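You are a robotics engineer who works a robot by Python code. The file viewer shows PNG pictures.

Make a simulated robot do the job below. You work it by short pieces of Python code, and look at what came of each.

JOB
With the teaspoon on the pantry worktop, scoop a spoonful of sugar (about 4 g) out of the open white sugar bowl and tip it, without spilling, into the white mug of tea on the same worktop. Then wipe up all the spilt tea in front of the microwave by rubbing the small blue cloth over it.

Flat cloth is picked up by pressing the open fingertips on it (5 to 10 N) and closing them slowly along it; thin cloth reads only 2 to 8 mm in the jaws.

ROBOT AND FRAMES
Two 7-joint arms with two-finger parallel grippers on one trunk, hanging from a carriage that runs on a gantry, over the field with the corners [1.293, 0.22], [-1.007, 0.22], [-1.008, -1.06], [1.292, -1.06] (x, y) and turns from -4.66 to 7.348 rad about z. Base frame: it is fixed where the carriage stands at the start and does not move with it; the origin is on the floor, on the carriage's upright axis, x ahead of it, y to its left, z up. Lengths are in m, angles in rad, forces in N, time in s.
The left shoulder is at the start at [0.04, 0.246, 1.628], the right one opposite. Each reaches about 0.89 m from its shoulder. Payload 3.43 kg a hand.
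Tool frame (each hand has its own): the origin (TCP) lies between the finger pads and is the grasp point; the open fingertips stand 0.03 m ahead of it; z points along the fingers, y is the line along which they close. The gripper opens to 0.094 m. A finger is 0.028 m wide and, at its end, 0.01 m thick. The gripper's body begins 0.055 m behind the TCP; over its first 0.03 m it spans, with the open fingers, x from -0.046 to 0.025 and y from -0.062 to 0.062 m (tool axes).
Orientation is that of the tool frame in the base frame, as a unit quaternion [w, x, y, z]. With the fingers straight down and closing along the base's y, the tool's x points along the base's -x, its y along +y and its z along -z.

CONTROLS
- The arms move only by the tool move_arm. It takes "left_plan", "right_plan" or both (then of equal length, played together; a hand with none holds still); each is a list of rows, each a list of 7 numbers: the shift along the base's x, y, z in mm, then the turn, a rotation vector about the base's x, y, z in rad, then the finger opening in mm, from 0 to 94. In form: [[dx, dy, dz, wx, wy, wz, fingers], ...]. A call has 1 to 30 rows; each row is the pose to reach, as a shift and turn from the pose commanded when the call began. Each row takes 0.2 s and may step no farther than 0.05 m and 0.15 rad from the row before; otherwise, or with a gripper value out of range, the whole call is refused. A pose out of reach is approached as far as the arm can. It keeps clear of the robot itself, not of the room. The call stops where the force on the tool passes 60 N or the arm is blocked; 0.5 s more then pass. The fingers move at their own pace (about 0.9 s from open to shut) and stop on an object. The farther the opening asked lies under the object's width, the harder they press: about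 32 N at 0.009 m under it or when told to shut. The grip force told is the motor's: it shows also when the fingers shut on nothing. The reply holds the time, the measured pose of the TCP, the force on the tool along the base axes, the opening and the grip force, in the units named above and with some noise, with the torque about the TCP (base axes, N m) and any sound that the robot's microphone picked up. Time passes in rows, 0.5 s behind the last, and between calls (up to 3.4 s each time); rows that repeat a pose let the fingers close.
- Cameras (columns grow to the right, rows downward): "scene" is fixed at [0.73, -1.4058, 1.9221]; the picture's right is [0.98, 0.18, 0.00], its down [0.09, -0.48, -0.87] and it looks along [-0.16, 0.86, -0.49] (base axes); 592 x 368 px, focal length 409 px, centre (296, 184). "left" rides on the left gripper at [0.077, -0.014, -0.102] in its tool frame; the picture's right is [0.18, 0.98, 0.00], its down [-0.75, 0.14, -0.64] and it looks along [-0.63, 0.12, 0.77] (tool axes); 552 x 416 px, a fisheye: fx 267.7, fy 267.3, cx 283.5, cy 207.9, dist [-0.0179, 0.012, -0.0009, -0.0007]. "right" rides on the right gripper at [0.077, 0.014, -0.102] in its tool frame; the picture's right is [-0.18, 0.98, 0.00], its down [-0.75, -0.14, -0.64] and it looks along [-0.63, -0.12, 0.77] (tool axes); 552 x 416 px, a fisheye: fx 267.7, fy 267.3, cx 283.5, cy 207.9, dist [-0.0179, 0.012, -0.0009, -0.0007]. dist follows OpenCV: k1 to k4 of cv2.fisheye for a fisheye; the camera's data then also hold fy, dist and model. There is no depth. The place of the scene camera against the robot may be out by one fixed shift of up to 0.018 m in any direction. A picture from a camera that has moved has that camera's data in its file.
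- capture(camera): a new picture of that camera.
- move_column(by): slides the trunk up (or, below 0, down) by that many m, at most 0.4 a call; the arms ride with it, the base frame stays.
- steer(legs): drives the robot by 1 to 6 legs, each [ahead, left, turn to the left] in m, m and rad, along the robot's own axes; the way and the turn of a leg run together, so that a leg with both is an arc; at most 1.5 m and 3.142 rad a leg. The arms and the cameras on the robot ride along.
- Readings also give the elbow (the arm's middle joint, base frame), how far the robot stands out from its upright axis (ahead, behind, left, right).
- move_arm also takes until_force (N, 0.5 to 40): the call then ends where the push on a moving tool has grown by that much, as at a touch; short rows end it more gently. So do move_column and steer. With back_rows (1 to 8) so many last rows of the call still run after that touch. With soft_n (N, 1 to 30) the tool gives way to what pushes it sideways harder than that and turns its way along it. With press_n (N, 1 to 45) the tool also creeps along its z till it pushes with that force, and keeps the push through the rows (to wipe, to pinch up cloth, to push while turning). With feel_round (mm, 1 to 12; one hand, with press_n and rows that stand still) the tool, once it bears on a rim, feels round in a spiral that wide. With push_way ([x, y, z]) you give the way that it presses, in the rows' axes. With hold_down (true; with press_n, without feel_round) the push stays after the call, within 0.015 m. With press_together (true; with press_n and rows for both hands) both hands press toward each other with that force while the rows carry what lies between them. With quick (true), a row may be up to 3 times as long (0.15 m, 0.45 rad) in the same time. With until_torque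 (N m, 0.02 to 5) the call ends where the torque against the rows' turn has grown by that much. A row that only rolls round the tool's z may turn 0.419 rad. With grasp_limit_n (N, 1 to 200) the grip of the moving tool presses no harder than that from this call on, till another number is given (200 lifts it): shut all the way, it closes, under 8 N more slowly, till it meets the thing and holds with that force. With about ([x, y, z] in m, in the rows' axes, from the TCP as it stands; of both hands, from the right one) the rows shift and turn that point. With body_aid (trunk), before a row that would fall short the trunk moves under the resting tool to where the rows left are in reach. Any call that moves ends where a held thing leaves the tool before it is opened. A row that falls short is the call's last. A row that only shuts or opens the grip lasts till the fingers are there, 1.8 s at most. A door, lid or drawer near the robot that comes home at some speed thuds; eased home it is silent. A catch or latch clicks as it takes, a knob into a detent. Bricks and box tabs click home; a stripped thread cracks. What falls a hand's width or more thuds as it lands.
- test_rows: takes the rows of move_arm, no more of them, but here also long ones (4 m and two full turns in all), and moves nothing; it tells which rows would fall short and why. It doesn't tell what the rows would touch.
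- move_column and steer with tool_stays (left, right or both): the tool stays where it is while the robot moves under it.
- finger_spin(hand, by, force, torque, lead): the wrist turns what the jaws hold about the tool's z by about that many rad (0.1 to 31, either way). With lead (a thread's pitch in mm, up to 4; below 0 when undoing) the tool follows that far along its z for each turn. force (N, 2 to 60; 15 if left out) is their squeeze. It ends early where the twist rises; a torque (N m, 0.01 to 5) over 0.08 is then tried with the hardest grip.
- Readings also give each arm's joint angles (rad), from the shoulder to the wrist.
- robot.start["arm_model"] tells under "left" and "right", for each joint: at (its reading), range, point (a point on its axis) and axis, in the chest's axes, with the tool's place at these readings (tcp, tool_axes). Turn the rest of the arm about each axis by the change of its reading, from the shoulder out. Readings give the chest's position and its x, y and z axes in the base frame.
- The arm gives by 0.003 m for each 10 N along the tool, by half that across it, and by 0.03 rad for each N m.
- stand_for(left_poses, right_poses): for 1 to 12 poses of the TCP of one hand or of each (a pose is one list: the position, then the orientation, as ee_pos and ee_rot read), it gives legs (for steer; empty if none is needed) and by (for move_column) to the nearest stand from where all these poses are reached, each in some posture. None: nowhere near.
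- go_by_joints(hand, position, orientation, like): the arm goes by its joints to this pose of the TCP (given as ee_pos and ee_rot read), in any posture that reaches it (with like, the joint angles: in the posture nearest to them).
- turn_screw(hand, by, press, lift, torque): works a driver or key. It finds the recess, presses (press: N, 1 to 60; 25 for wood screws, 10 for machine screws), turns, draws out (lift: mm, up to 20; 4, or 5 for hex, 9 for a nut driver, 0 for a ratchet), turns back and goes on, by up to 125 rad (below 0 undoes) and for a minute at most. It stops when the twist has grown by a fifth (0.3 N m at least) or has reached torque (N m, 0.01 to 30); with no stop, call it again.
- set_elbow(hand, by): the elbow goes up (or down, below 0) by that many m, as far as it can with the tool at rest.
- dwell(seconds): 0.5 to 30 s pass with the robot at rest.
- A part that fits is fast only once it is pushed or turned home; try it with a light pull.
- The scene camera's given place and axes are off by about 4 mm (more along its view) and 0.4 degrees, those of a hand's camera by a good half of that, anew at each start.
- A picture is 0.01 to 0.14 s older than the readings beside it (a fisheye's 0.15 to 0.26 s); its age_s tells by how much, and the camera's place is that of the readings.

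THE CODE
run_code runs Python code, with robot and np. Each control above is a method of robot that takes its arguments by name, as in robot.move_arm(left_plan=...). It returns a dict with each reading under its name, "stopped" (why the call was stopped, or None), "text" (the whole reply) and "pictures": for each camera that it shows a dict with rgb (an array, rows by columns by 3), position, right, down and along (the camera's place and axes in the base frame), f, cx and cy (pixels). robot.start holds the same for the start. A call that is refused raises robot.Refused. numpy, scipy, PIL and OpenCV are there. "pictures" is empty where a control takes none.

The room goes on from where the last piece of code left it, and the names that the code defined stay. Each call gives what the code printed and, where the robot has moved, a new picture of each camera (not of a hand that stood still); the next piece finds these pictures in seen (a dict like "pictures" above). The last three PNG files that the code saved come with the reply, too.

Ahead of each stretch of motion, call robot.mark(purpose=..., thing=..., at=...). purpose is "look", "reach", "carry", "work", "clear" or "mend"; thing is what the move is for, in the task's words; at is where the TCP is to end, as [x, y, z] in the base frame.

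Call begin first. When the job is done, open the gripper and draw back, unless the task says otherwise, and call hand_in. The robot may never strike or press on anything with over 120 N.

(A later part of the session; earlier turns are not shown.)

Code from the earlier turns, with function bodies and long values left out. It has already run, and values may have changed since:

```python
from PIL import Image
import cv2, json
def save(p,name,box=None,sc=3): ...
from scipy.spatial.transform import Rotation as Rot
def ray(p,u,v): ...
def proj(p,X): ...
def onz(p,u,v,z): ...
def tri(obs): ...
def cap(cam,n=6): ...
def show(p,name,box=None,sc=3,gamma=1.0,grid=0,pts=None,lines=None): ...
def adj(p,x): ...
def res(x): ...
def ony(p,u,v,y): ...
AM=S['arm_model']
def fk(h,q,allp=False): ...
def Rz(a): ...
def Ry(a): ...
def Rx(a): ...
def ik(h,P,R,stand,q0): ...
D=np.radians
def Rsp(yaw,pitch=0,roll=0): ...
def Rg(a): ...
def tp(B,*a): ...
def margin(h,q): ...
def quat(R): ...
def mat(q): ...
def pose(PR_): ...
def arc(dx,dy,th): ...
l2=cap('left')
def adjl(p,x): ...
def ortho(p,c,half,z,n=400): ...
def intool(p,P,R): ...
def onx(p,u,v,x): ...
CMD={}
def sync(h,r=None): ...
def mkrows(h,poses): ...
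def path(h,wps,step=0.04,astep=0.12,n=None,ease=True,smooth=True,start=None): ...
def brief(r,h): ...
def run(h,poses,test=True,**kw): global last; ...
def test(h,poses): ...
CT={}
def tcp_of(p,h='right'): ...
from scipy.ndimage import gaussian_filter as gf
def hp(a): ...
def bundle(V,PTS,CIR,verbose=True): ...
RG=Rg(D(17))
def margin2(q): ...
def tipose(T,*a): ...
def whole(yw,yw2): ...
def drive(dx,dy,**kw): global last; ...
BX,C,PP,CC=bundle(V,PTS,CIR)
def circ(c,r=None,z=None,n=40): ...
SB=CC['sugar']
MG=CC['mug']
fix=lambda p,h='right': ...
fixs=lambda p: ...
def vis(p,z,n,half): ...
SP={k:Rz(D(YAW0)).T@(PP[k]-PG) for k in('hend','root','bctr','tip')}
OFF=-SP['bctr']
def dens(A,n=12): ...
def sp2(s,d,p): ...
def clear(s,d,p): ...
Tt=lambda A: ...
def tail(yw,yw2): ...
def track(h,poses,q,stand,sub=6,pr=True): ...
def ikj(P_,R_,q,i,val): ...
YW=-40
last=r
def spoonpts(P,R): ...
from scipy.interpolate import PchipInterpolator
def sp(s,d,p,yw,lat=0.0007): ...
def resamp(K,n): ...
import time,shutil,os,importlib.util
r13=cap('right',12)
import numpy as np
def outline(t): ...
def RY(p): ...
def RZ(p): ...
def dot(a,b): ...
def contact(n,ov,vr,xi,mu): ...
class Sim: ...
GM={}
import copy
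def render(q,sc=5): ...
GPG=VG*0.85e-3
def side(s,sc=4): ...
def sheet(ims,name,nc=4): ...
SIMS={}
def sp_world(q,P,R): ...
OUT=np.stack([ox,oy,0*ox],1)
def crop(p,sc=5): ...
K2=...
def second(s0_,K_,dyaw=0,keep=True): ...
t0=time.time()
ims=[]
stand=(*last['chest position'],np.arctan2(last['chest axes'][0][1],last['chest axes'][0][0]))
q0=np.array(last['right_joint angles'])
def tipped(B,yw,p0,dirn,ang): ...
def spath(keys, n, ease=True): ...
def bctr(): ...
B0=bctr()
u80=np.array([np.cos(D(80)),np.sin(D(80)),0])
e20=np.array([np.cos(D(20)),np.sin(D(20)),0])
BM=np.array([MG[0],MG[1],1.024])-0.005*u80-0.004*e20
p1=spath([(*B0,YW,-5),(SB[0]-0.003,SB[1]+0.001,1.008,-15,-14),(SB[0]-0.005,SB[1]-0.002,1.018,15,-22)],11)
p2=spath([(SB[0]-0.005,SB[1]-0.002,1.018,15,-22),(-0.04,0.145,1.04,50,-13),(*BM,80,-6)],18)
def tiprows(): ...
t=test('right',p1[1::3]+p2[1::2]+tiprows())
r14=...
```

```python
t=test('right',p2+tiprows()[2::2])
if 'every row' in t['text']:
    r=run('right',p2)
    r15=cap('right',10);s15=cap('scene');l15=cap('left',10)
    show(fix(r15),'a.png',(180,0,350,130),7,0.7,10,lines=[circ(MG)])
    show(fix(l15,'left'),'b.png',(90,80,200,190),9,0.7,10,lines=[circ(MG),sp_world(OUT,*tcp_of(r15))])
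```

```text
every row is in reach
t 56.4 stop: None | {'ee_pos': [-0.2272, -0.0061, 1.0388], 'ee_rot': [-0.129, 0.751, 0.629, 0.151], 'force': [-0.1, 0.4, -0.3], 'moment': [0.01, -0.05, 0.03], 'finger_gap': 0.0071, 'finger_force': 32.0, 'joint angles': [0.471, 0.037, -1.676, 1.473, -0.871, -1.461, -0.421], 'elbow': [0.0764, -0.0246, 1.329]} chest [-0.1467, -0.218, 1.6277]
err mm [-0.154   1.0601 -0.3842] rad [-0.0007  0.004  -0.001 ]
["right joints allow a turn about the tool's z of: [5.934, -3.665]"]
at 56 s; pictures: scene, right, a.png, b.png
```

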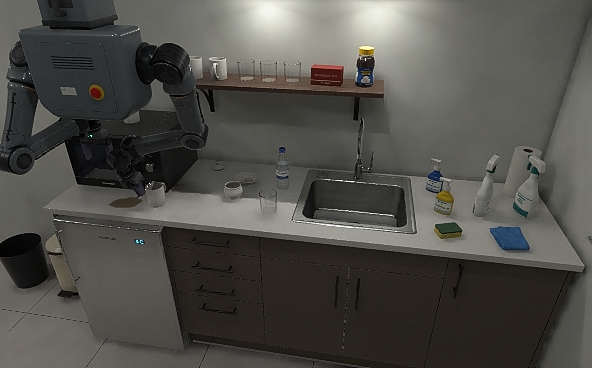

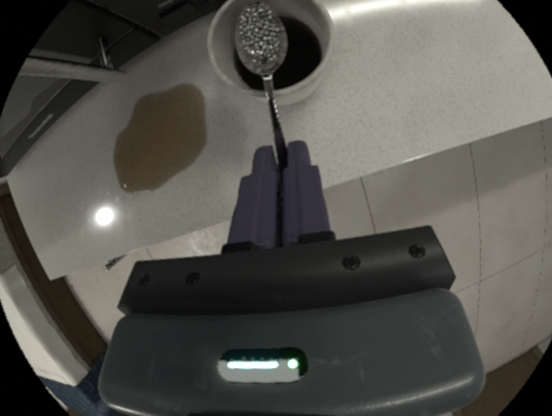

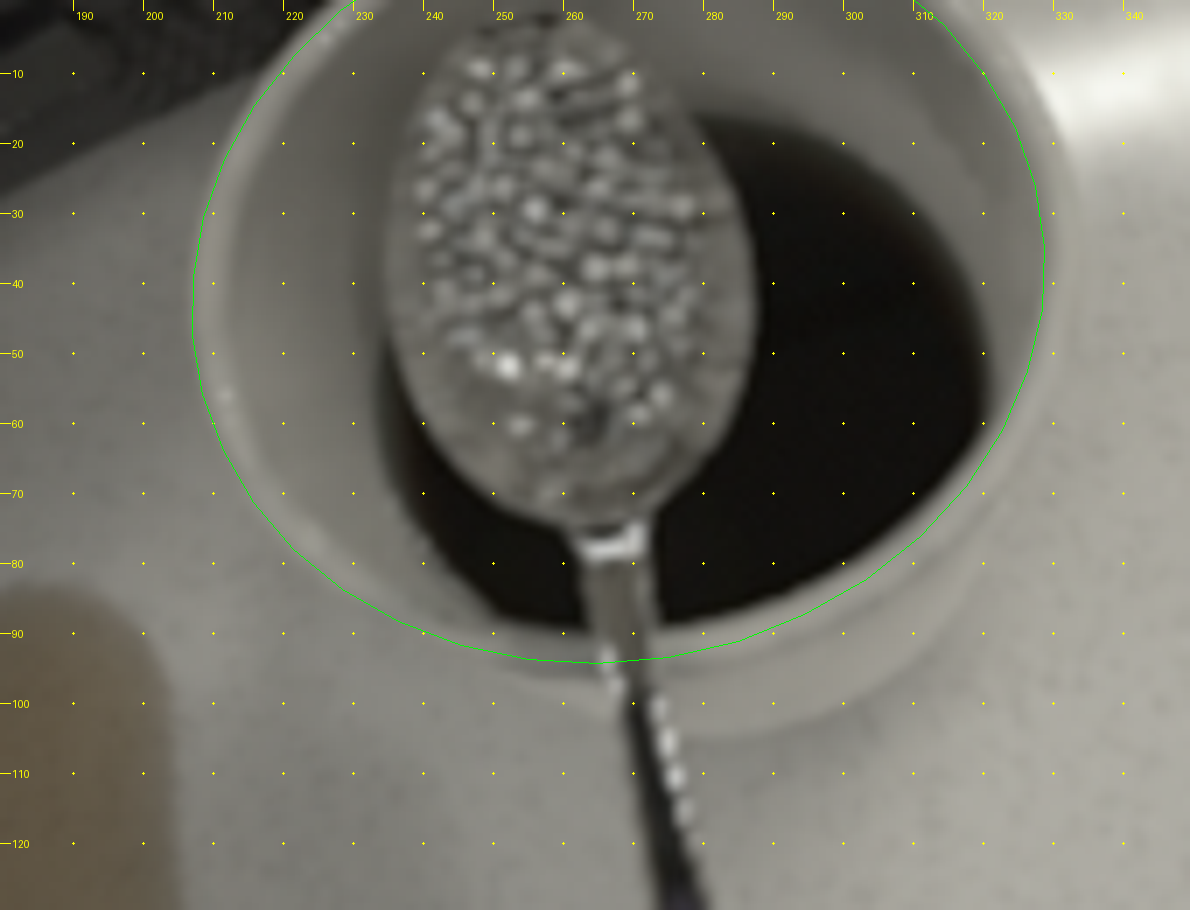

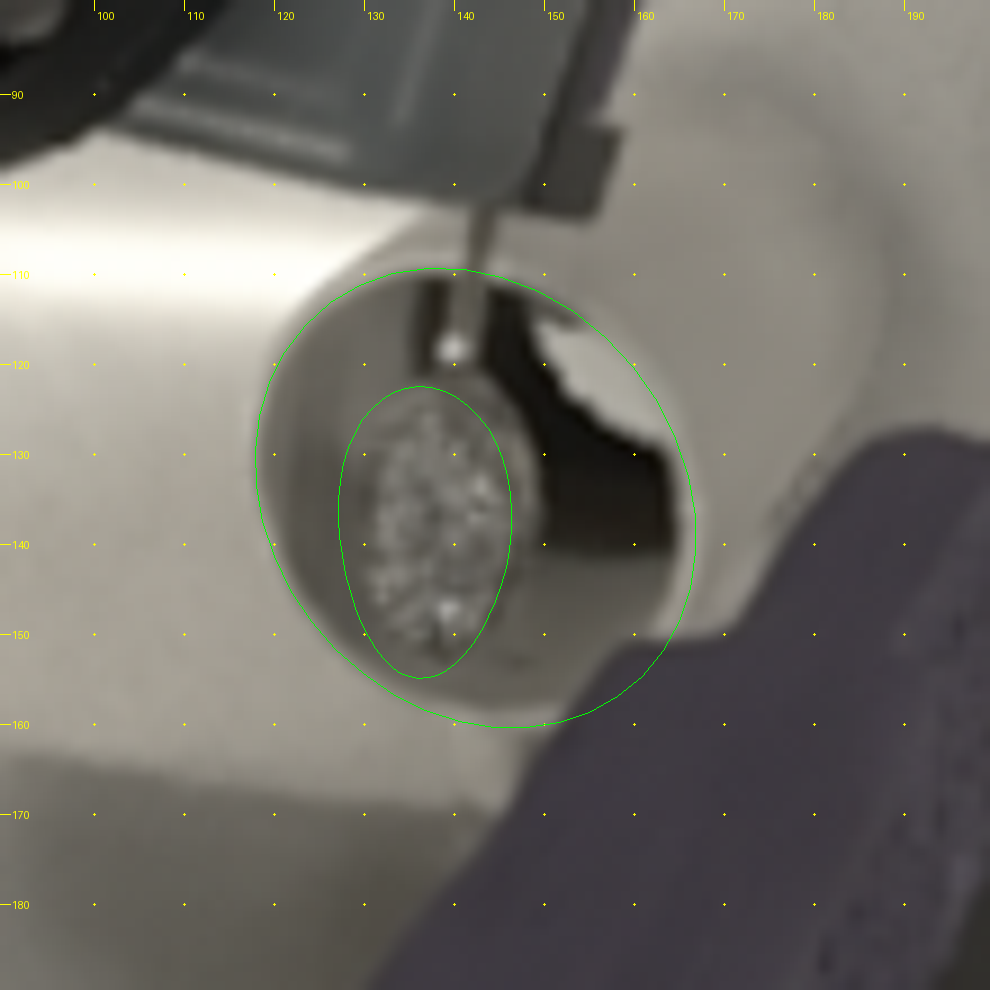

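```python
l15=cap('left',20);r15=cap('right',12)
P_,R_=tcp_of(r15);Lc=fix(l15,'left');Rc_=fix(r15)
def sportho(p,h,sc=8,off=(0,0)):
    xs=np.arange(4,-52,-1/sc);ys=np.arange(18,-18,-1/sc);Y,X=np.meshgrid(ys,xs)
    uv=proj(p,sp_world(np.stack([X.ravel(),Y.ravel(),np.full(X.size,h)],1),P_,R_))+off;uv=uv.astype(np.float32)
    return cv2.remap(np.asarray(p['rgb'],np.float32).mean(2),uv[:,0].reshape(X.shape),uv[:,1].reshape(X.shape),cv2.INTER_CUBIC)
A=sportho(Rc_,0,14);B=sportho(Lc,0,14,(2.7,-1.2))
nrm=lambda a:np.clip((a-50)/100,0,1)*255
Image.fromarray(np.hstack([nrm(A),nrm(gf(A,11)),nrm(B)]).astype(np.uint8)).save('a.png')
A=sportho(Rc_,0,4);B=sportho(Lc,0,4,(2.7,-1.2))
Ah=(gf(A,3)-gf(A,9)).astype(np.float32);Bh=(B-gf(B,9)).astype(np.float32)
for x0,x1 in ((30,80),(60,120),(100,150),(30,150)):
    m=cv2.matchTemplate(Bh[x0-20:x1+20,22:122],Ah[x0:x1,42:102],cv2.TM_CCOEFF_NORMED);print(x0,x1,m.max(),(np.array(np.unravel_index(m.argmax(),m.shape))-20)/4)
d=(Ry(D(5)).T@RG@R_.T@(Lc['position']-sp_world([(-23,0,0)],P_,R_)[0]));print(d/d[2])
d=(Ry(D(5)).T@RG@R_.T@(Rc_['position']-sp_world([(-23,0,0)],P_,R_)[0]));print(d/d[2])
ims=[crop(r15)]
for mu in (0.2,0.3,0.55):
    s=copy.deepcopy(SIMS[mu]);s.play([(23,-18,-5),(23,-25,-14),(22,-32,-22),(22,-32,-22)],0.4);s.a=np.array([22,-32,-22])
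    q=(GM['RY'](s.a[2]).T@(s.x-np.array([[s.a[0]],[0],[-s.a[1]]]))).T[s.x[2]>0];ims.append(render(q))
sheet(ims,'b.png')
```

```text
30 80 0.37235287 [ 2.75 -4.5 ]
60 120 0.2795687 [-0.75  2.25]
100 150 0.4877771 [-0.75  1.25]
30 150 0.34636423 [ 3.  -4.5]
[-0.6322  0.4518  1.    ]
[-0.3698 -0.0935  1.    ]
at 56 s; pictures: a.png, b.png
```

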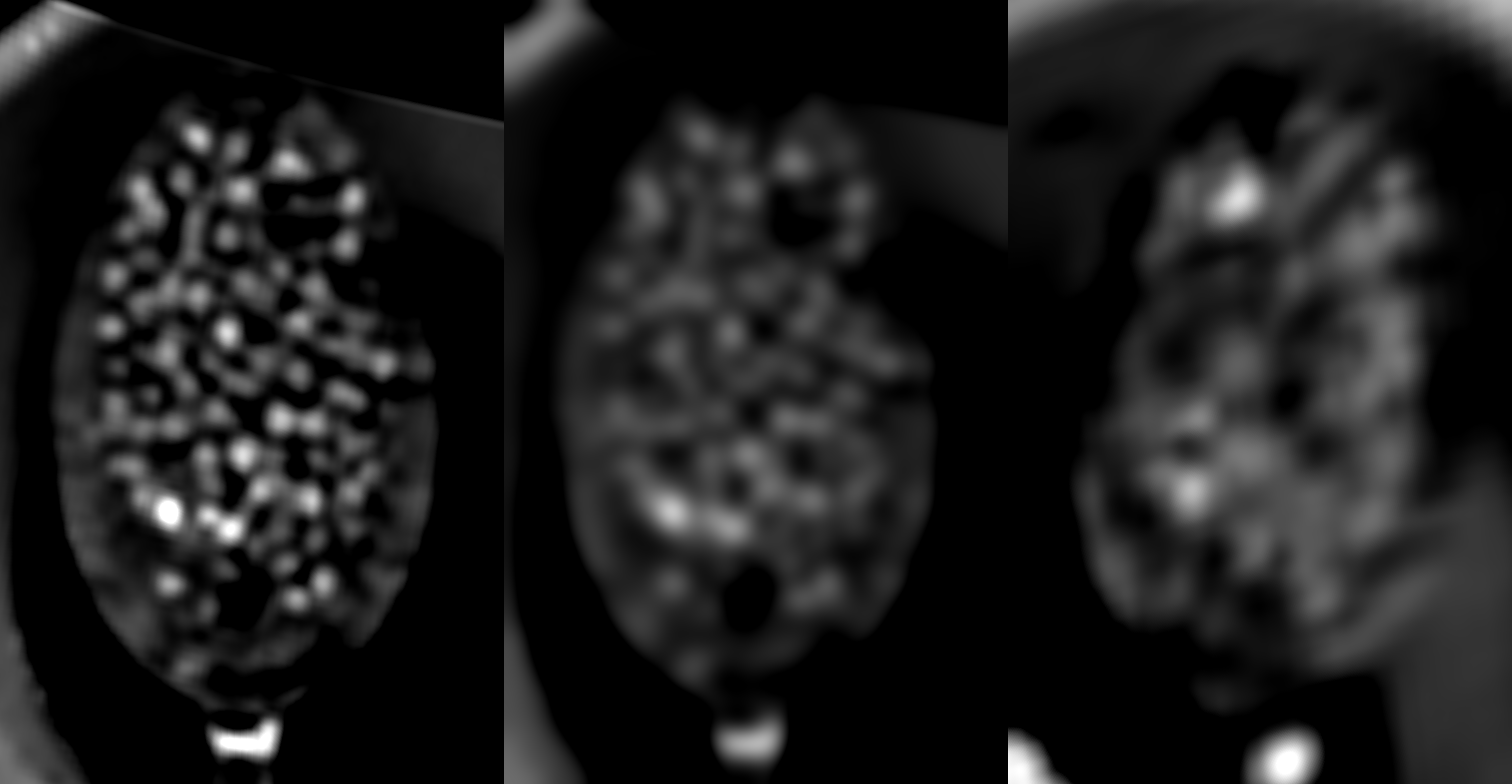

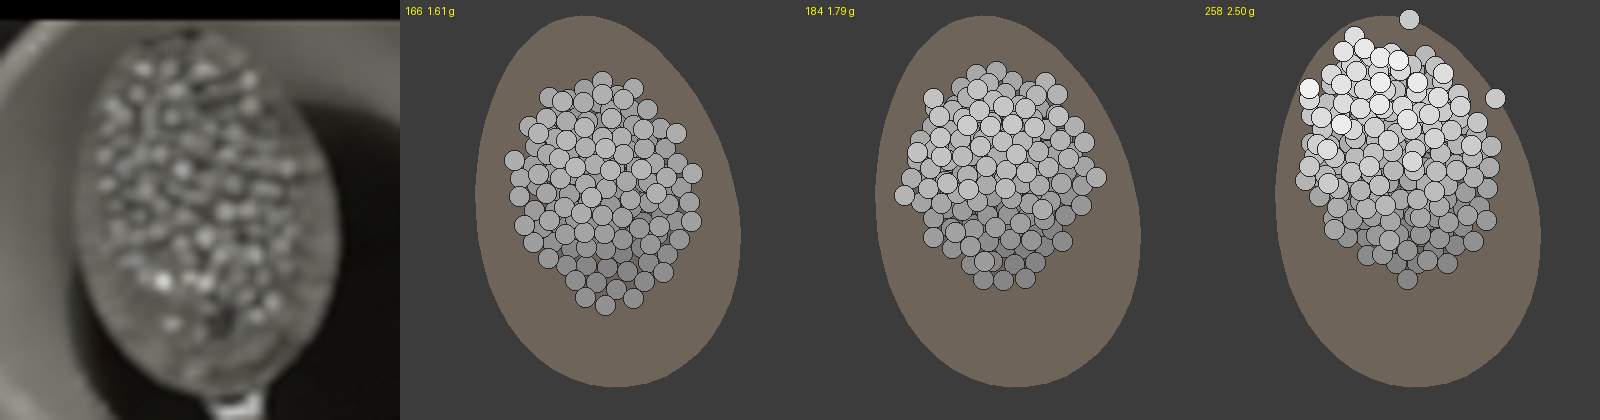

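```python
BM=BM+[0.002,0,0]
tr=tiprows()
robot.mark(purpose='work',thing='tip the sugar into the mug of tea',at=[float(v) for v in tr[-1][0]])
t=test('right',tr)
if 'every row' in t['text']:
    r=run('right',tr)
    r16=cap('right',6);s16=cap('scene');l16=cap('left',6)
    show(fix(r16),'a.png',(180,0,350,130),7,0.6,10,lines=[circ(MG)])
    show(fix(l16,'left'),'b.png',(70,60,220,190),7,0.7,10)
```

```text
every row is in reach
t 60.6 stop: None | {'ee_pos': [-0.1606, 0.0163, 1.0425], 'ee_rot': [0.344, -0.597, -0.319, 0.651], 'force': [0.1, -0.5, 0.3], 'moment': [-0.03, 0.01, -0.01], 'finger_gap': 0.0071, 'finger_force': 31.3, 'joint angles': [0.374, 0.41, -1.827, 1.009, 0.524, 1.0, -0.276], 'elbow': [0.2047, -0.0606, 1.3257]} chest [-0.1467, -0.218, 1.6282]
err mm [-1.6719 -0.6049  0.6196] rad [-0.004   0.0016  0.0023]
["right joints allow a turn about the tool's z of: [4.887, -3.491]"]
at 61 s; pictures: scene, right, a.png, b.png
```

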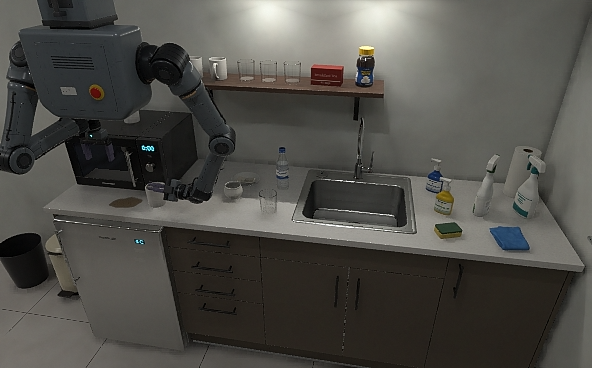

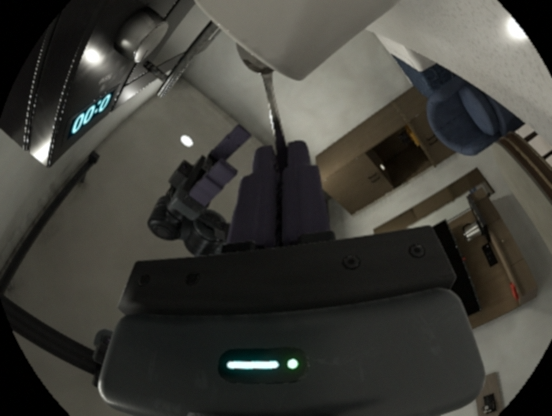

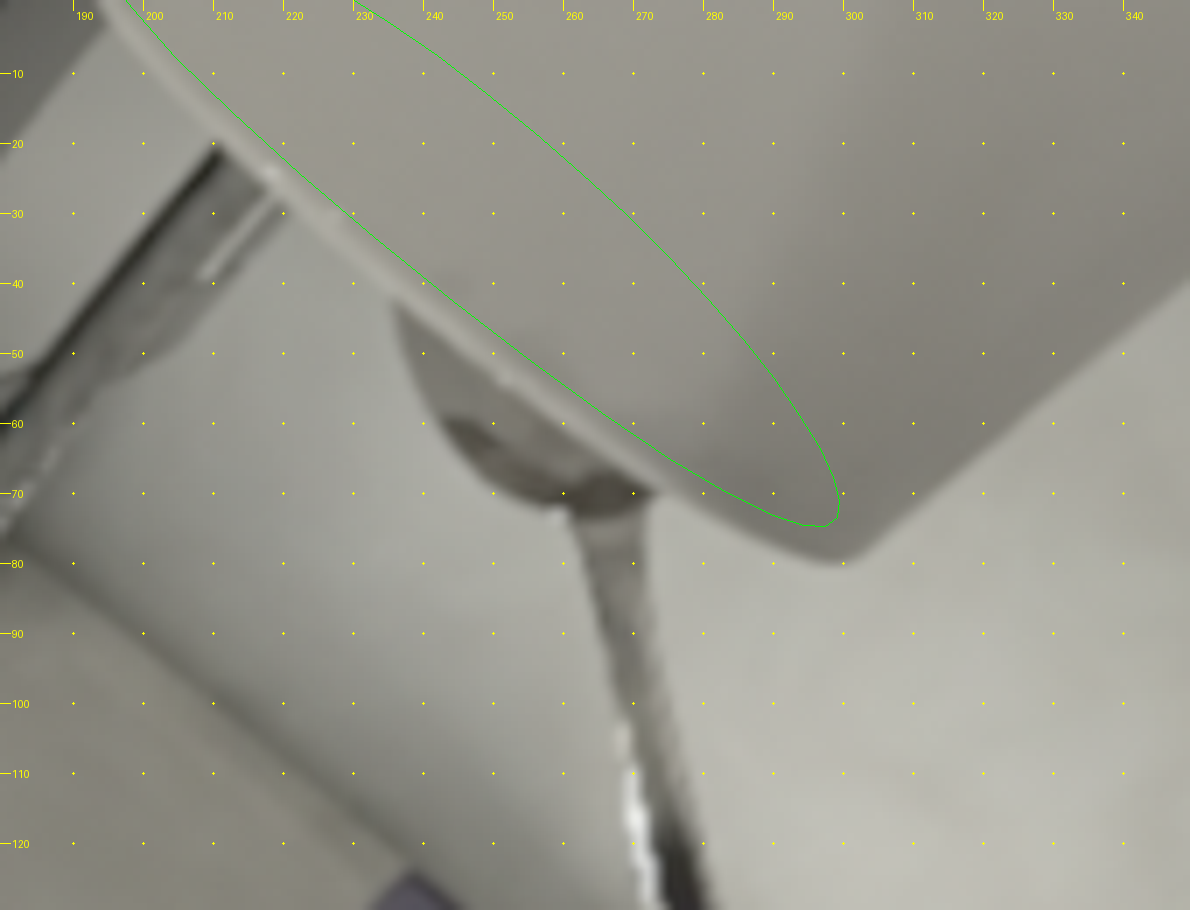

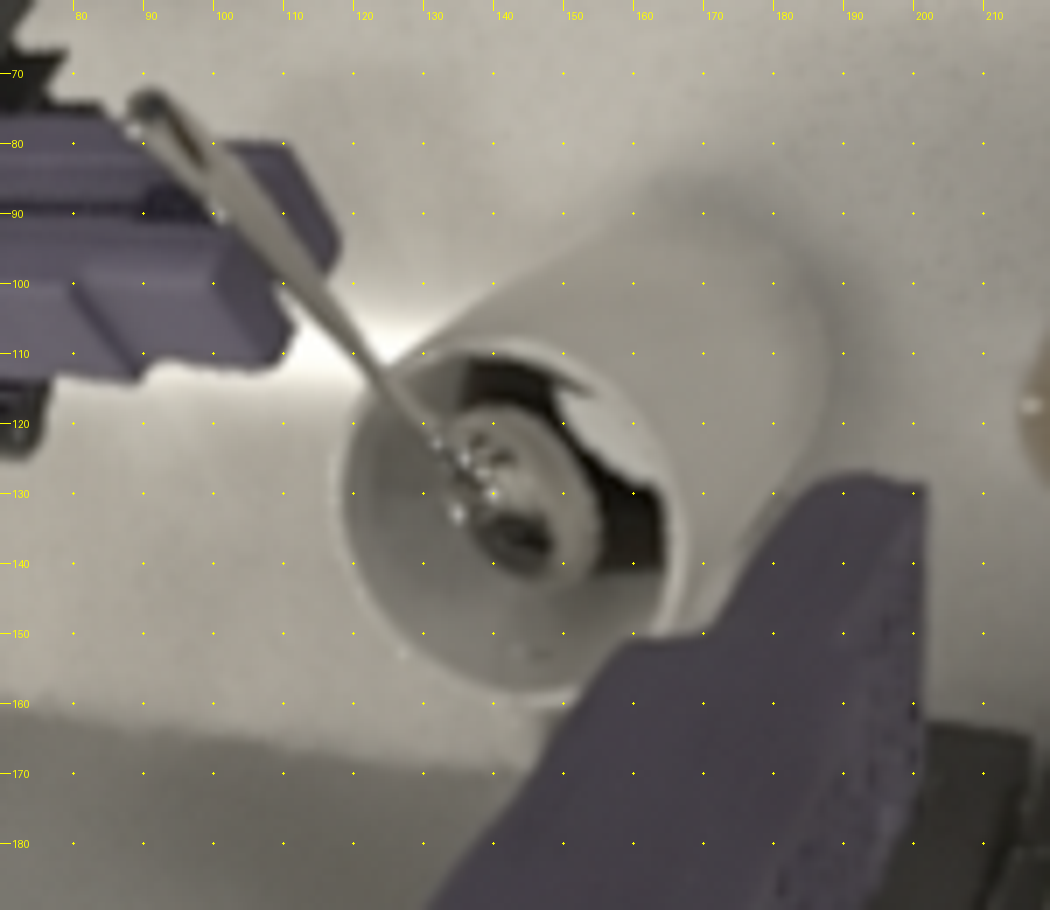

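```python
K3=[(-11.5,37,66),(-11.5,45,66.5),(-8.5,52,66),(-4,57,64.2),(2,58.3,60.5),(9,58.3,56.4),(15,58.3,53.2),(20.5,58,50.1),(25,56.6,47.4),(28.7,54.2,44.6),(32,51,41.5),(35,46.3,37.7),(37.7,38.5,31.9),(38.6,28.5,25),(36.5,18.5,18),(32,8.5,11),(26.5,-2,4),(23.5,-10,-2),(23,-18,-7)]
print([tuple(map(float,clear(*a))) for a in K3])
def second(s0_,K_,dyaw=0,dt=0.2):
    s=copy.deepcopy(s0_);on=s.x[2]>0
    s.x=GM['RZ'](-dyaw)@s.x
    s.x=s.x[:,~on].copy();s.v=s.v[:,~on].copy();s.r=s.r[~on];s.n=len(s.r);s.xw=s.xw[:,~on]*0;s.xs=s.xs[:,~on]*0;s.key=np.array([-1]);s.xi=np.zeros((3,1))
    s.nb();s.play(K_,dt);return s
t0=time.time()
for mu,dy,Kx in ((0.3,0,K3),(0.3,30,K3),(0.3,0,K3[:5]+K3[6:12:2]+K3[12:]),(0.2,0,K3[:5]+K3[6:12:2]+K3[12:]),(0.2,30,K3[:5]+K3[6:12:2]+K3[12:])):
    print(mu,dy,len(Kx),len(second(SIMS[mu],Kx,dy).load())*GPG,time.time()-t0)
q0=np.array(last['right_joint angles'])
for yw in (-10,-70):
    print(yw)
    track('right',[tipped(BM+[0.01,0,0.02],80,-6,20,95),tp([-0.05,0.14,1.06],30,40,20),sp(-6,-22,45,yw)]+[sp(*K3[i],yw) for i in(0,3,8,13,16,18)],q0,stand)
show(r14,'a.png',(210,10,335,140),8,0.5)
```

```text
[(4.4, 26.2), (4.7, 19.3), (4.2, 12.0), (2.7, 5.3), (2.0, 2.2), (1.8, 2.2), (1.5, 2.2), (1.2, 2.2), (1.4, 2.0), (1.6, 1.5), (1.6, 1.4), (1.7, 1.0), (1.5, 1.6), (1.4, 1.8), (1.4, 2.5), (3.1, 3.9), (6.3, 8.0), (8.4, 14.6), (10.9, 20.7)]
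0.3 0 19 1.1262633166306344 14.458183765411377
0.3 30 19 1.3398649801295477 29.171744346618652
0.3 0 15 1.2136458153347351 40.553303956985474
0.2 0 15 1.475793311447038 54.71668601036072
0.2 30 15 1.5243391440604275 68.84545421600342
-10
[ 0.61  0.6  -2.04  1.47  0.44  0.59 -0.42] sv 0.091 elbow [ 0.264 -0.012  1.377]
[ 1.06  0.74 -1.92  1.98 -0.49 -0.45  0.53] sv 0.083 elbow [0.3   0.063 1.487]
[ 1.07  0.89 -1.84  1.58 -0.55  0.04  0.77] sv 0.104 elbow [0.339 0.036 1.507]
[ 0.84  0.89 -1.8   1.27 -0.21  0.53  0.62] sv 0.089 elbow [0.339 0.004 1.465]
[ 0.83  0.85 -1.81  1.2  -0.21  0.53  0.61] sv 0.086 elbow [0.329 0.008 1.455]
[ 0.94  0.81 -1.88  1.31 -0.39  0.2   0.65] sv 0.094 elbow [0.321 0.03  1.469]
[ 1.05  0.64 -1.93  1.34 -0.71 -0.17  0.85] sv 0.098 elbow [0.274 0.076 1.475]
[ 1.07  0.31 -1.97  1.1  -1.07 -0.31  1.07] sv 0.081 elbow [0.168 0.113 1.457]
[ 1.03  0.1  -2.02  0.82 -1.22 -0.3   1.09] sv 0.058 elbow [0.097 0.112 1.441]
-70
[ 0.61  0.6  -2.04  1.47  0.44  0.59 -0.42] sv 0.091 elbow [ 0.264 -0.012  1.377]
[ 1.06  0.74 -1.92  1.98 -0.49 -0.45  0.53] sv 0.083 elbow [0.3   0.063 1.487]
[ 0.9   0.94 -1.65  1.66 -0.41 -0.5   1.59] sv 0.087 elbow [0.35  0.007 1.485]
[ 0.65  0.94 -1.78  1.56  0.4  -0.37  1.24] sv 0.097 elbow [ 0.351 -0.038  1.444]
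[ 0.63  0.9  -1.79  1.5   0.38 -0.36  1.26] sv 0.099 elbow [ 0.343 -0.035  1.435]
[ 0.75  0.88 -1.73  1.51 -0.11 -0.44  1.45] sv 0.093 elbow [ 0.337 -0.008  1.45 ]
[ 0.91  0.68 -1.65  1.27 -0.77 -0.35  1.69] sv 0.097 elbow [0.283 0.052 1.451]
[ 0.99  0.09 -1.8   0.25 -1.17  0.08  1.48] sv 0.01 elbow [0.093 0.108 1.436]
[ 0.97 -0.05 -3.2   0.18 -0.23  1.19  2.69] sv 0.009 elbow [0.077 0.088 1.411]
at 61 s; pictures: a.png
```

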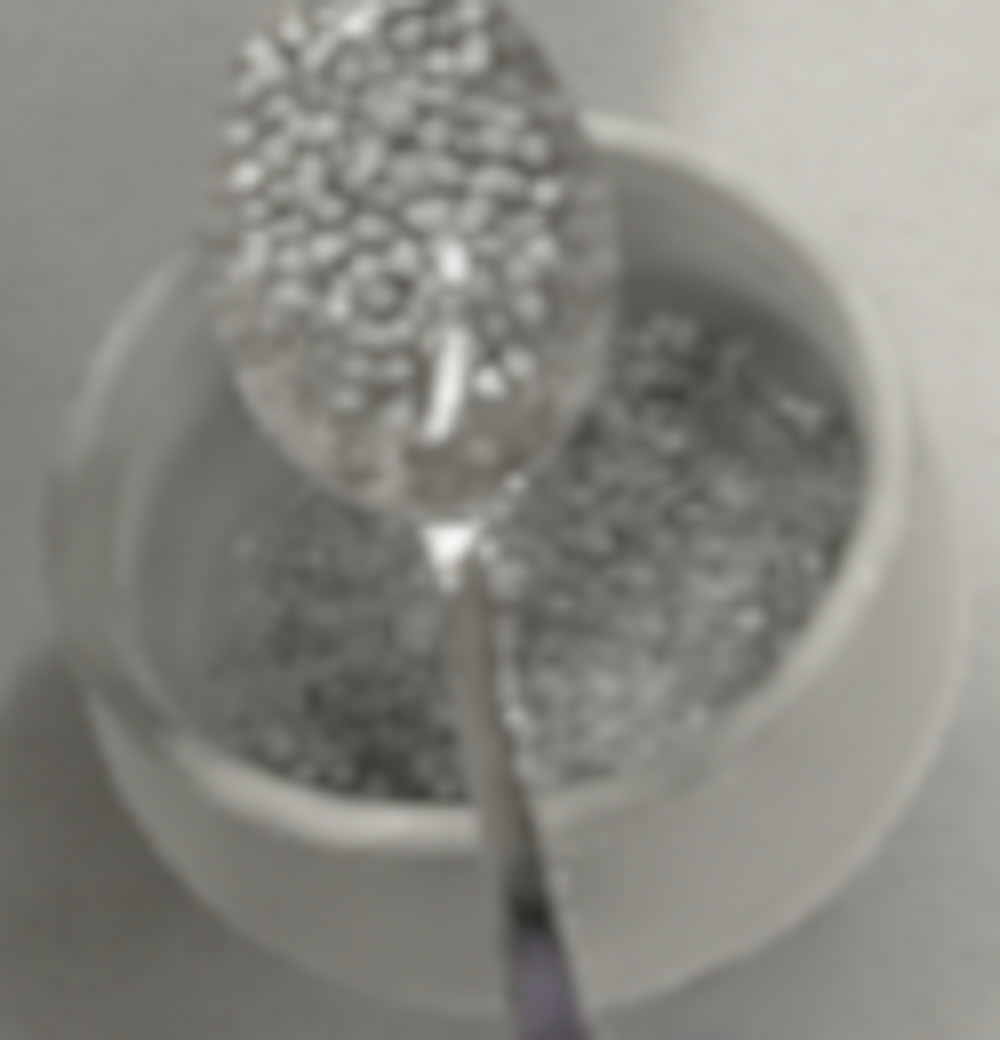

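```python
K4=[(-18,37,75),(-18.5,45,75.5),(-17.5,52,75.5),(-14,57,73.5),(-7,58.3,67.2),(1,58.3,61.2),(9,58.3,56.4),(17,58.3,52.1),(24,57.1,48),(29.5,53.6,44),(34.7,46.8,38.1),(37.7,38.5,31.9),(38.6,28.5,25),(36.5,18.5,18),(32,8.5,11),(26.5,-2,4),(23.5,-10,-2),(23,-18,-7)]
print([tuple(map(float,clear(*a))) for a in K4])
t0=time.time()
for mu,dy in ((0.3,55),(0.3,100),(0.2,55),(0.2,100)):
    print(mu,dy,len(second(SIMS[mu],K4,dy).load())*GPG,time.time()-t0)
def joints_w(q,h='right'): return [(np.array(stand[:3])+Rz(stand[3])@p).round(3) for p in fk(h,q,True)[2][3:6]]
for yw in (15,60):
    print(yw)
    qs=track('right',[tipped(BM+[0.01,0,0.02],80,-6,20,95),tp([-0.05,0.14,1.06],(yw+100)/2,40,30),sp(-6,-22,45,yw)]+[sp(*K4[i],yw) for i in(0,3,8,12,15,17)],q0,stand)
    for q in qs[2:6]: print(joints_w(q))
print(tri([(C['s0'],281.7,147.5),(fix(l2,'left'),42,298),(C['r2'],125,256)]))
```

```text
[(3.3, 29.6), (4.5, 24.1), (5.1, 19.5), (3.5, 14.4), (2.2, 7.3), (2.2, 2.3), (1.8, 2.2), (1.3, 2.3), (1.3, 1.9), (1.7, 1.4), (1.7, 1.0), (1.5, 1.6), (1.4, 1.8), (1.4, 2.5), (3.1, 3.9), (6.3, 8.0), (8.4, 14.6), (10.9, 20.7)]
0.3 55 1.815614139740764 15.131104469299316
0.3 100 1.9127058049675427 31.524474382400513
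0.2 55 1.883578305399509 48.607012033462524
0.2 100 1.815614139740764 67.28351378440857
15
[ 0.61  0.6  -2.04  1.47  0.44  0.59 -0.42] sv 0.091 elbow [ 0.264 -0.012  1.377]
[ 1.16  0.8  -2.08  1.98 -0.36 -0.21  0.12] sv 0.101 elbow [0.319 0.059 1.511]
[ 1.22  0.81 -2.04  1.53 -0.62  0.22  0.46] sv 0.098 elbow [0.32  0.065 1.527]
[ 0.96  0.66 -2.01  0.87 -0.4   1.08  0.27] sv 0.06 elbow [0.28  0.056 1.452]
[ 0.92  0.61 -2.02  0.77 -0.38  1.1   0.27] sv 0.053 elbow [0.264 0.056 1.438]
[ 1.06  0.7  -2.06  1.18 -0.5   0.43  0.34] sv 0.082 elbow [0.29  0.066 1.48 ]
[ 1.14  0.61 -2.11  1.39 -0.67 -0.09  0.53] sv 0.099 elbow [0.267 0.09  1.492]
[ 1.13  0.36 -2.14  1.35 -0.95 -0.41  0.82] sv 0.098 elbow [0.188 0.117 1.473]
[ 1.08  0.2  -2.16  1.22 -1.13 -0.5   0.95] sv 0.092 elbow [0.135 0.118 1.455]
[array([0.32 , 0.065, 1.527]), array([0.174, 0.216, 1.336]), array([0.151, 0.218, 1.261])]
[array([0.28 , 0.056, 1.452]), array([0.263, 0.229, 1.227]), array([0.262, 0.248, 1.151])]
[array([0.264, 0.056, 1.438]), array([0.259, 0.228, 1.211]), array([0.261, 0.248, 1.135])]
[array([0.29 , 0.066, 1.48 ]), array([0.206, 0.222, 1.257]), array([0.193, 0.229, 1.18 ])]
60
[ 0.61  0.6  -2.04  1.47  0.44  0.59 -0.42] sv 0.091 elbow [ 0.264 -0.012  1.377]
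[ 1.32  0.72 -2.23  1.89 -0.45  0.07 -0.11] sv 0.111 elbow [0.297 0.09  1.543]
[ 1.41  0.6  -2.36  1.47 -0.75  0.43 -0.14] sv 0.091 elbow [0.267 0.115 1.559]
[ 0.91  0.16 -2.75  0.17 -0.24  1.72  0.04] sv 0.012 elbow [0.137 0.075 1.398]
[ 0.83  0.17 -2.71  0.07 -0.    1.73  0.24] sv 0.048 elbow [0.138 0.056 1.379]
[ 0.43 -0.01 -2.81 -0.72 -0.01  1.65  0.27] sv 0.098 elbow [ 0.083 -0.06   1.307]
[ 0.13 -0.05 -3.   -1.13 -0.07  1.38  0.35] sv 0.1 elbow [ 0.077 -0.159  1.288]
[-0.1   0.02 -3.32 -1.32 -0.29  1.02  0.46] sv 0.073 elbow [ 0.111 -0.239  1.294]
[-0.16  0.05 -3.48 -1.31 -0.48  0.8   0.48] sv 0.076 elbow [ 0.128 -0.257  1.299]
[array([0.267, 0.115, 1.559]), array([0.137, 0.239, 1.339]), array([0.138, 0.232, 1.261])]
[array([0.137, 0.075, 1.398]), array([0.173, 0.287, 1.211]), array([0.196, 0.332, 1.152])]
[array([0.138, 0.056, 1.379]), array([0.187, 0.27 , 1.197]), array([0.196, 0.323, 1.141])]
[array([ 0.083, -0.06 ,  1.307]), array([0.145, 0.201, 1.214]), array([0.16, 0.27, 1.18])]
(array([0.3434, 0.3385, 1.124 ]), [0.004013090774375051, 0.004343548571185866, 0.005100333880534146])
at 61 s; pictures: none, as the robot has not moved
```

```python
YW=15
wp=[(*tipped(BM+[0.008,0.003,0.022],80,-6,20,96),0),(*tp([-0.04,0.145,1.06],60,42,45),0),(*sp(-12,-32,56,YW),0)]
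pb=path('right',wp,step=0.035,astep=0.125)
IN2=[(-13,-26,58),(-15,-14,62),(-16,0,66),(-16.5,13,70),(-17,25,73),(-17.5,33,75),(-18,37,75)]
print([tuple(map(float,clear(*a))) for a in IN2])
for P_,R_,_ in pb: print('tip',(P_+R_@RG.T@SP['tip']).round(3),'cam',(P_+R_@CT['right']['position']).round(3),'wrist',(P_-0.19*R_[:,2]).round(3))
rest=[sp(*a,YW) for a in IN2[2::4]+K4[3::2]]+[tp([SB[0]-0.005,SB[1]-0.002,1.012],25,-20),tp([-0.04,0.145,1.04],55,-13),tp(BM,80,-6)]+[x[:2] for x in tiprows()[4::5]]
qs=track('right',[x[:2] for x in pb]+rest,q0,stand,sub=3)
t=test('right',pb[1::2]+[[*x,0] for x in rest])
```

```text
[(32.5, 53.9), (22.0, 51.2), (12.1, 50.2), (6.0, 50.3), (3.1, 39.4), (3.3, 32.6), (3.3, 29.6)]
tip [-0.218  0.097  1.002] cam [-0.059  0.074  0.994] wrist [0.031 0.018 1.044]
tip [-0.214  0.099  1.023] cam [-0.055  0.076  1.026] wrist [0.031 0.018 1.081]
tip [-0.205  0.101  1.034] cam [-0.047  0.075  1.055] wrist [0.031 0.015 1.119]
tip [-0.187  0.105  1.037] cam [-0.034  0.074  1.075] wrist [0.035 0.014 1.149]
tip [-0.162  0.114  1.04 ] cam [-0.015  0.078  1.094] wrist [0.044 0.018 1.177]
tip [-0.132  0.124  1.041] cam [0.007 0.085 1.112] wrist [0.054 0.027 1.202]
tip [-0.099  0.136  1.042] cam [0.03  0.095 1.128] wrist [0.065 0.038 1.225]
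tip [-0.065  0.149  1.043] cam [0.053 0.105 1.143] wrist [0.075 0.052 1.245]
tip [-0.032  0.16   1.042] cam [0.073 0.117 1.156] wrist [0.083 0.067 1.262]
tip [-0.006  0.167  1.035] cam [0.095 0.132 1.156] wrist [0.1   0.094 1.267]
tip [0.022 0.175 1.029] cam [0.119 0.15  1.155] wrist [0.12  0.124 1.27 ]
tip [0.052 0.184 1.022] cam [0.145 0.17  1.153] wrist [0.142 0.157 1.27 ]
tip [0.083 0.195 1.015] cam [0.172 0.193 1.149] wrist [0.166 0.192 1.267]
tip [0.105 0.204 1.01 ] cam [0.192 0.209 1.146] wrist [0.184 0.217 1.263]
tip [0.115 0.208 1.008] cam [0.201 0.217 1.144] wrist [0.193 0.229 1.26 ]
[ 0.43  0.46 -1.89  1.13  0.52  0.9  -0.3 ] sv 0.071 elbow [ 0.221 -0.048  1.336]
[ 0.54  0.55 -1.98  1.34  0.48  0.73 -0.36] sv 0.083 elbow [ 0.248 -0.026  1.36 ]
[ 0.63  0.62 -2.04  1.52  0.42  0.54 -0.41] sv 0.094 elbow [ 0.27  -0.01   1.383]
[ 0.68  0.69 -2.05  1.65  0.36  0.38 -0.39] sv 0.101 elbow [ 0.289 -0.004  1.402]
[ 0.74  0.75 -2.06  1.76  0.3   0.24 -0.35] sv 0.107 elbow [0.307 0.    1.421]
[ 0.8   0.82 -2.06  1.85  0.22  0.12 -0.3 ] sv 0.11 elbow [0.323 0.003 1.442]
[ 0.87  0.87 -2.06  1.91  0.13  0.03 -0.23] sv 0.112 elbow [0.337 0.005 1.462]
[ 0.93  0.92 -2.05  1.95  0.03 -0.06 -0.14] sv 0.11 elbow [0.347 0.007 1.481]
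[ 1.    0.95 -2.05  1.98 -0.08 -0.13 -0.05] sv 0.105 elbow [0.354 0.01  1.496]
[ 1.05  0.96 -2.03  1.93 -0.19 -0.05  0.08] sv 0.112 elbow [0.357 0.014 1.508]
[ 1.1   0.97 -2.01  1.87 -0.3   0.06  0.2 ] sv 0.111 elbow [0.358 0.018 1.518]
[ 1.14  0.96 -2.    1.77 -0.4   0.18  0.29] sv 0.108 elbow [0.355 0.025 1.525]
[ 1.18  0.93 -2.    1.64 -0.5   0.31  0.35] sv 0.102 elbow [0.348 0.036 1.529]
[ 1.19  0.89 -2.    1.53 -0.56  0.42  0.38] sv 0.096 elbow [0.34  0.045 1.529]
[ 1.2   0.87 -2.01  1.47 -0.59  0.47  0.39] sv 0.093 elbow [0.335 0.051 1.529]
[ 1.09  0.81 -2.    1.23 -0.5   0.75  0.31] sv 0.08 elbow [0.319 0.052 1.499]
[ 0.95  0.66 -2.01  0.87 -0.41  1.08  0.27] sv 0.06 elbow [0.28  0.056 1.452]
[ 0.92  0.61 -2.02  0.77 -0.38  1.1   0.27] sv 0.053 elbow [0.264 0.056 1.438]
[ 1.    0.68 -2.03  1.02 -0.45  0.74  0.28] sv 0.07 elbow [0.286 0.059 1.464]
[ 1.04  0.7  -2.05  1.14 -0.49  0.52  0.31] sv 0.078 elbow [0.29  0.063 1.475]
[ 1.08  0.7  -2.06  1.23 -0.53  0.33  0.35] sv 0.085 elbow [0.29  0.068 1.483]
[ 1.12  0.66 -2.09  1.35 -0.61  0.05  0.45] sv 0.095 elbow [0.28  0.08  1.491]
[ 1.15  0.55 -2.11  1.4  -0.75 -0.22  0.61] sv 0.1 elbow [0.247 0.1   1.489]
[ 1.13  0.36 -2.13  1.35 -0.96 -0.42  0.81] sv 0.098 elbow [0.188 0.116 1.473]
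[ 1.08  0.2  -2.15  1.21 -1.13 -0.5   0.95] sv 0.092 elbow [0.136 0.117 1.454]
[ 1.03  0.06 -2.26  1.16 -1.29 -0.67  1.03] sv 0.09 elbow [0.09  0.107 1.435]
[ 1.04 -0.12 -2.29  1.51 -1.4  -0.83  1.04] sv 0.082 elbow [0.028 0.102 1.44 ]
[ 0.96 -0.39 -2.33  1.39 -1.26 -0.81  0.66] sv 0.086 elbow [-0.057  0.06   1.435]
[ 1.23 -0.13 -2.6   1.79 -0.14 -0.8   0.25] sv 0.061 elbow [0.034 0.132 1.491]
[ 1.06  0.03 -2.98  1.52  0.99 -0.23 -0.03] sv 0.103 elbow [0.097 0.108 1.436]
[ 0.34  0.1  -2.42  0.34  1.5   0.69  0.63] sv 0.011 elbow [ 0.111 -0.081  1.3  ]
every row is in reach
at 61 s; pictures: scene
```

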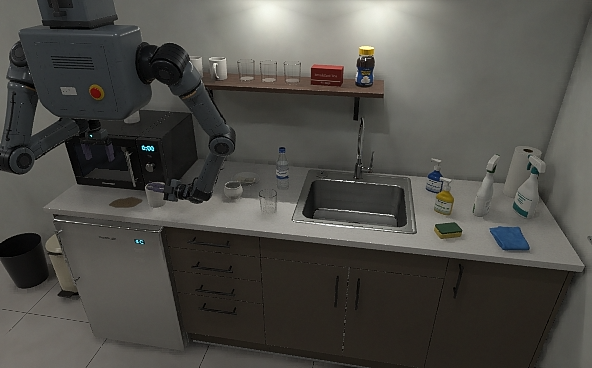

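```python
q=qs[len(pb)-1].copy();Pe,Re=pb[-1][:2];lo,hi=np.array(AM['right']['range']).T;QE2={}
for j3 in (-1.7,-1.4,-1.1,-0.8):
    q=ikj(Pe,Re,q,2,j3);QE2[j3]=q.copy()
    Q=np.array(track('right',rest,q,stand,sub=4,pr=False));print(j3,q.round(2));print(Q[[1,2,5,7,9,10,11,12,13,14,15]].round(2));print(joints_w(Q[2]))
```

```text
-1.7 [ 1.02  0.89 -1.7   1.44 -0.79  0.4   0.26]
[[ 0.9   0.63 -1.84  0.78 -0.7   1.06  0.02]
 [ 0.88  0.57 -1.88  0.67 -0.67  1.09  0.02]
 [ 0.93  0.73 -1.76  1.19 -0.73  0.25  0.18]
 [ 0.99  0.61 -1.83  1.38 -0.88 -0.34  0.46]
 [ 0.96  0.28 -1.9   1.19 -1.21 -0.69  0.8 ]
 [ 0.92  0.15 -2.    1.13 -1.35 -0.87  0.89]
 [ 0.9  -0.01 -2.07  1.47 -1.52 -1.02  0.92]
 [ 0.84 -0.28 -2.15  1.37 -1.32 -0.99  0.5 ]
 [ 1.15 -0.01 -2.49  1.79 -0.16 -0.81  0.08]
 [ 1.02  0.17 -2.8   1.55  0.84 -0.12 -0.15]
 [ 0.41  0.19 -2.33  0.6   1.34  0.76  0.42]]
[array([0.25 , 0.057, 1.428]), array([0.254, 0.244, 1.213]), array([0.261, 0.248, 1.135])]
-1.4 [ 0.84  0.88 -1.4   1.4  -0.97  0.31  0.14]
[[ 0.87  0.55 -1.72  0.62 -0.98  1.05 -0.23]
 [ 0.85  0.49 -1.8   0.51 -0.9   1.1  -0.2 ]
 [ 0.75  0.72 -1.41  1.14 -0.92  0.12  0.01]
 [ 0.79  0.63 -1.5   1.35 -0.99 -0.47  0.3 ]
 [ 0.8   0.33 -1.59  1.17 -1.26 -0.9   0.63]
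 [ 0.77  0.23 -1.71  1.12 -1.37 -1.12  0.71]
 [ 0.71  0.09 -1.79  1.44 -1.64 -1.26  0.78]
 [ 0.7  -0.16 -1.96  1.37 -1.34 -1.19  0.31]
 [ 1.07  0.09 -2.39  1.79 -0.17 -0.82 -0.06]
 [ 0.97  0.28 -2.64  1.57  0.71 -0.05 -0.25]
 [ 0.43  0.26 -2.21  0.75  1.16  0.85  0.25]]
[array([0.225, 0.061, 1.416]), array([0.249, 0.258, 1.212]), array([0.261, 0.248, 1.135])]
-1.1 [ 0.67  0.84 -1.1   1.36 -1.15  0.2   0.03]
[[ 0.86  0.44 -1.71  0.39 -1.16  1.1  -0.43]
 [ 0.84  0.4  -1.81  0.35 -1.01  1.17 -0.32]
 [ 0.92 -0.11 -1.33 -0.63 -1.24  0.47 -0.9 ]
 [ 0.9  -0.51 -1.41 -1.01 -0.85  0.24 -0.7 ]
 [ 0.77 -0.72 -1.48 -0.99 -0.53 -0.21 -0.47]
 [ 0.58 -0.79 -1.62 -1.02 -0.31 -0.36 -0.55]
 [ 0.24 -1.17 -1.79 -1.33 -0.03 -0.15 -0.92]
 [ 0.02 -1.28 -1.83 -1.2   0.12 -0.17 -1.33]
 [ 0.15 -1.23 -1.82 -1.43 -0.12  0.63 -1.16]
 [ 0.27 -0.86 -1.77 -1.25 -0.27  1.48 -1.02]
 [ 0.33 -0.46 -1.63 -0.69 -0.3   1.89 -0.93]]
[array([0.199, 0.066, 1.407]), array([0.243, 0.266, 1.209]), array([0.261, 0.248, 1.135])]
-0.8 [ 0.52  0.75 -0.8   1.31 -1.32  0.05 -0.07]
[[ 0.86  0.44 -1.71  0.4  -1.16  1.1  -0.42]
 [ 0.84  0.4  -1.81  0.35 -1.01  1.17 -0.31]
 [ 0.93 -0.1  -1.29 -0.63 -1.24  0.43 -0.92]
 [ 0.92 -0.51 -1.36 -1.01 -0.84  0.22 -0.73]
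 [ 0.79 -0.71 -1.44 -0.99 -0.51 -0.22 -0.5 ]
 [ 0.6  -0.8  -1.58 -1.02 -0.28 -0.37 -0.57]
 [ 0.27 -1.17 -1.74 -1.33 -0.01 -0.15 -0.94]
 [ 0.06 -1.29 -1.78 -1.2   0.13 -0.17 -1.34]
 [ 0.19 -1.23 -1.77 -1.43 -0.12  0.63 -1.18]
 [ 0.28 -0.85 -1.76 -1.25 -0.33  1.48 -1.07]
 [ 0.33 -0.45 -1.64 -0.68 -0.35  1.89 -0.97]]
[array([0.199, 0.066, 1.407]), array([0.243, 0.266, 1.209]), array([0.261, 0.248, 1.135])]
at 61 s; pictures: none, as the robot has not moved
```

```python
pb2=pb[:-1]+[[*sp(*a,YW),0] for a in IN2]
t=test('right',pb2)
if 'every row' in t['text']:
    robot.mark(purpose='carry',thing='teaspoon to the sugar bowl',at=[float(v) for v in pb2[-1][0]])
    r=run('right',pb2)
    r17=cap('right');s17=cap('scene');l17=cap('left')
    show(fix(r17),'a.png',(160,0,350,130),6,0.6,10,lines=[circ(SB),circ(SB,0.0375,0.932)],pts=spoonpts(*tcp_of(r17)))
    show(l17,'b.png',(0,40,220,230),6,0.8)
    print((tcp_of(r17)[0]-CMD['right'][0])*1000)
```

```text
every row is in reach
t 65.3 stop: None | {'ee_pos': [0.1062, 0.2049, 1.0513], 'ee_rot': [0.063, 0.867, 0.114, -0.481], 'force': [0.7, -0.4, -0.3], 'moment': [0.02, -0.04, 0.0], 'finger_gap': 0.0071, 'finger_force': 32.1, 'joint angles': [0.955, 0.667, -2.007, 0.88, -0.4, 1.073, 0.272], 'elbow': [0.2827, 0.0541, 1.4529]} chest [-0.1467, -0.218, 1.628]
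err mm [-0.5287 -1.3757  0.612 ] rad [ 0.0002  0.0008 -0.0006]
["right joints allow a turn about the tool's z of: [3.491, -4.189]"]
[ 0.6806 -1.9308  2.346 ]
at 65 s; pictures: scene, right, a.png, b.png
```

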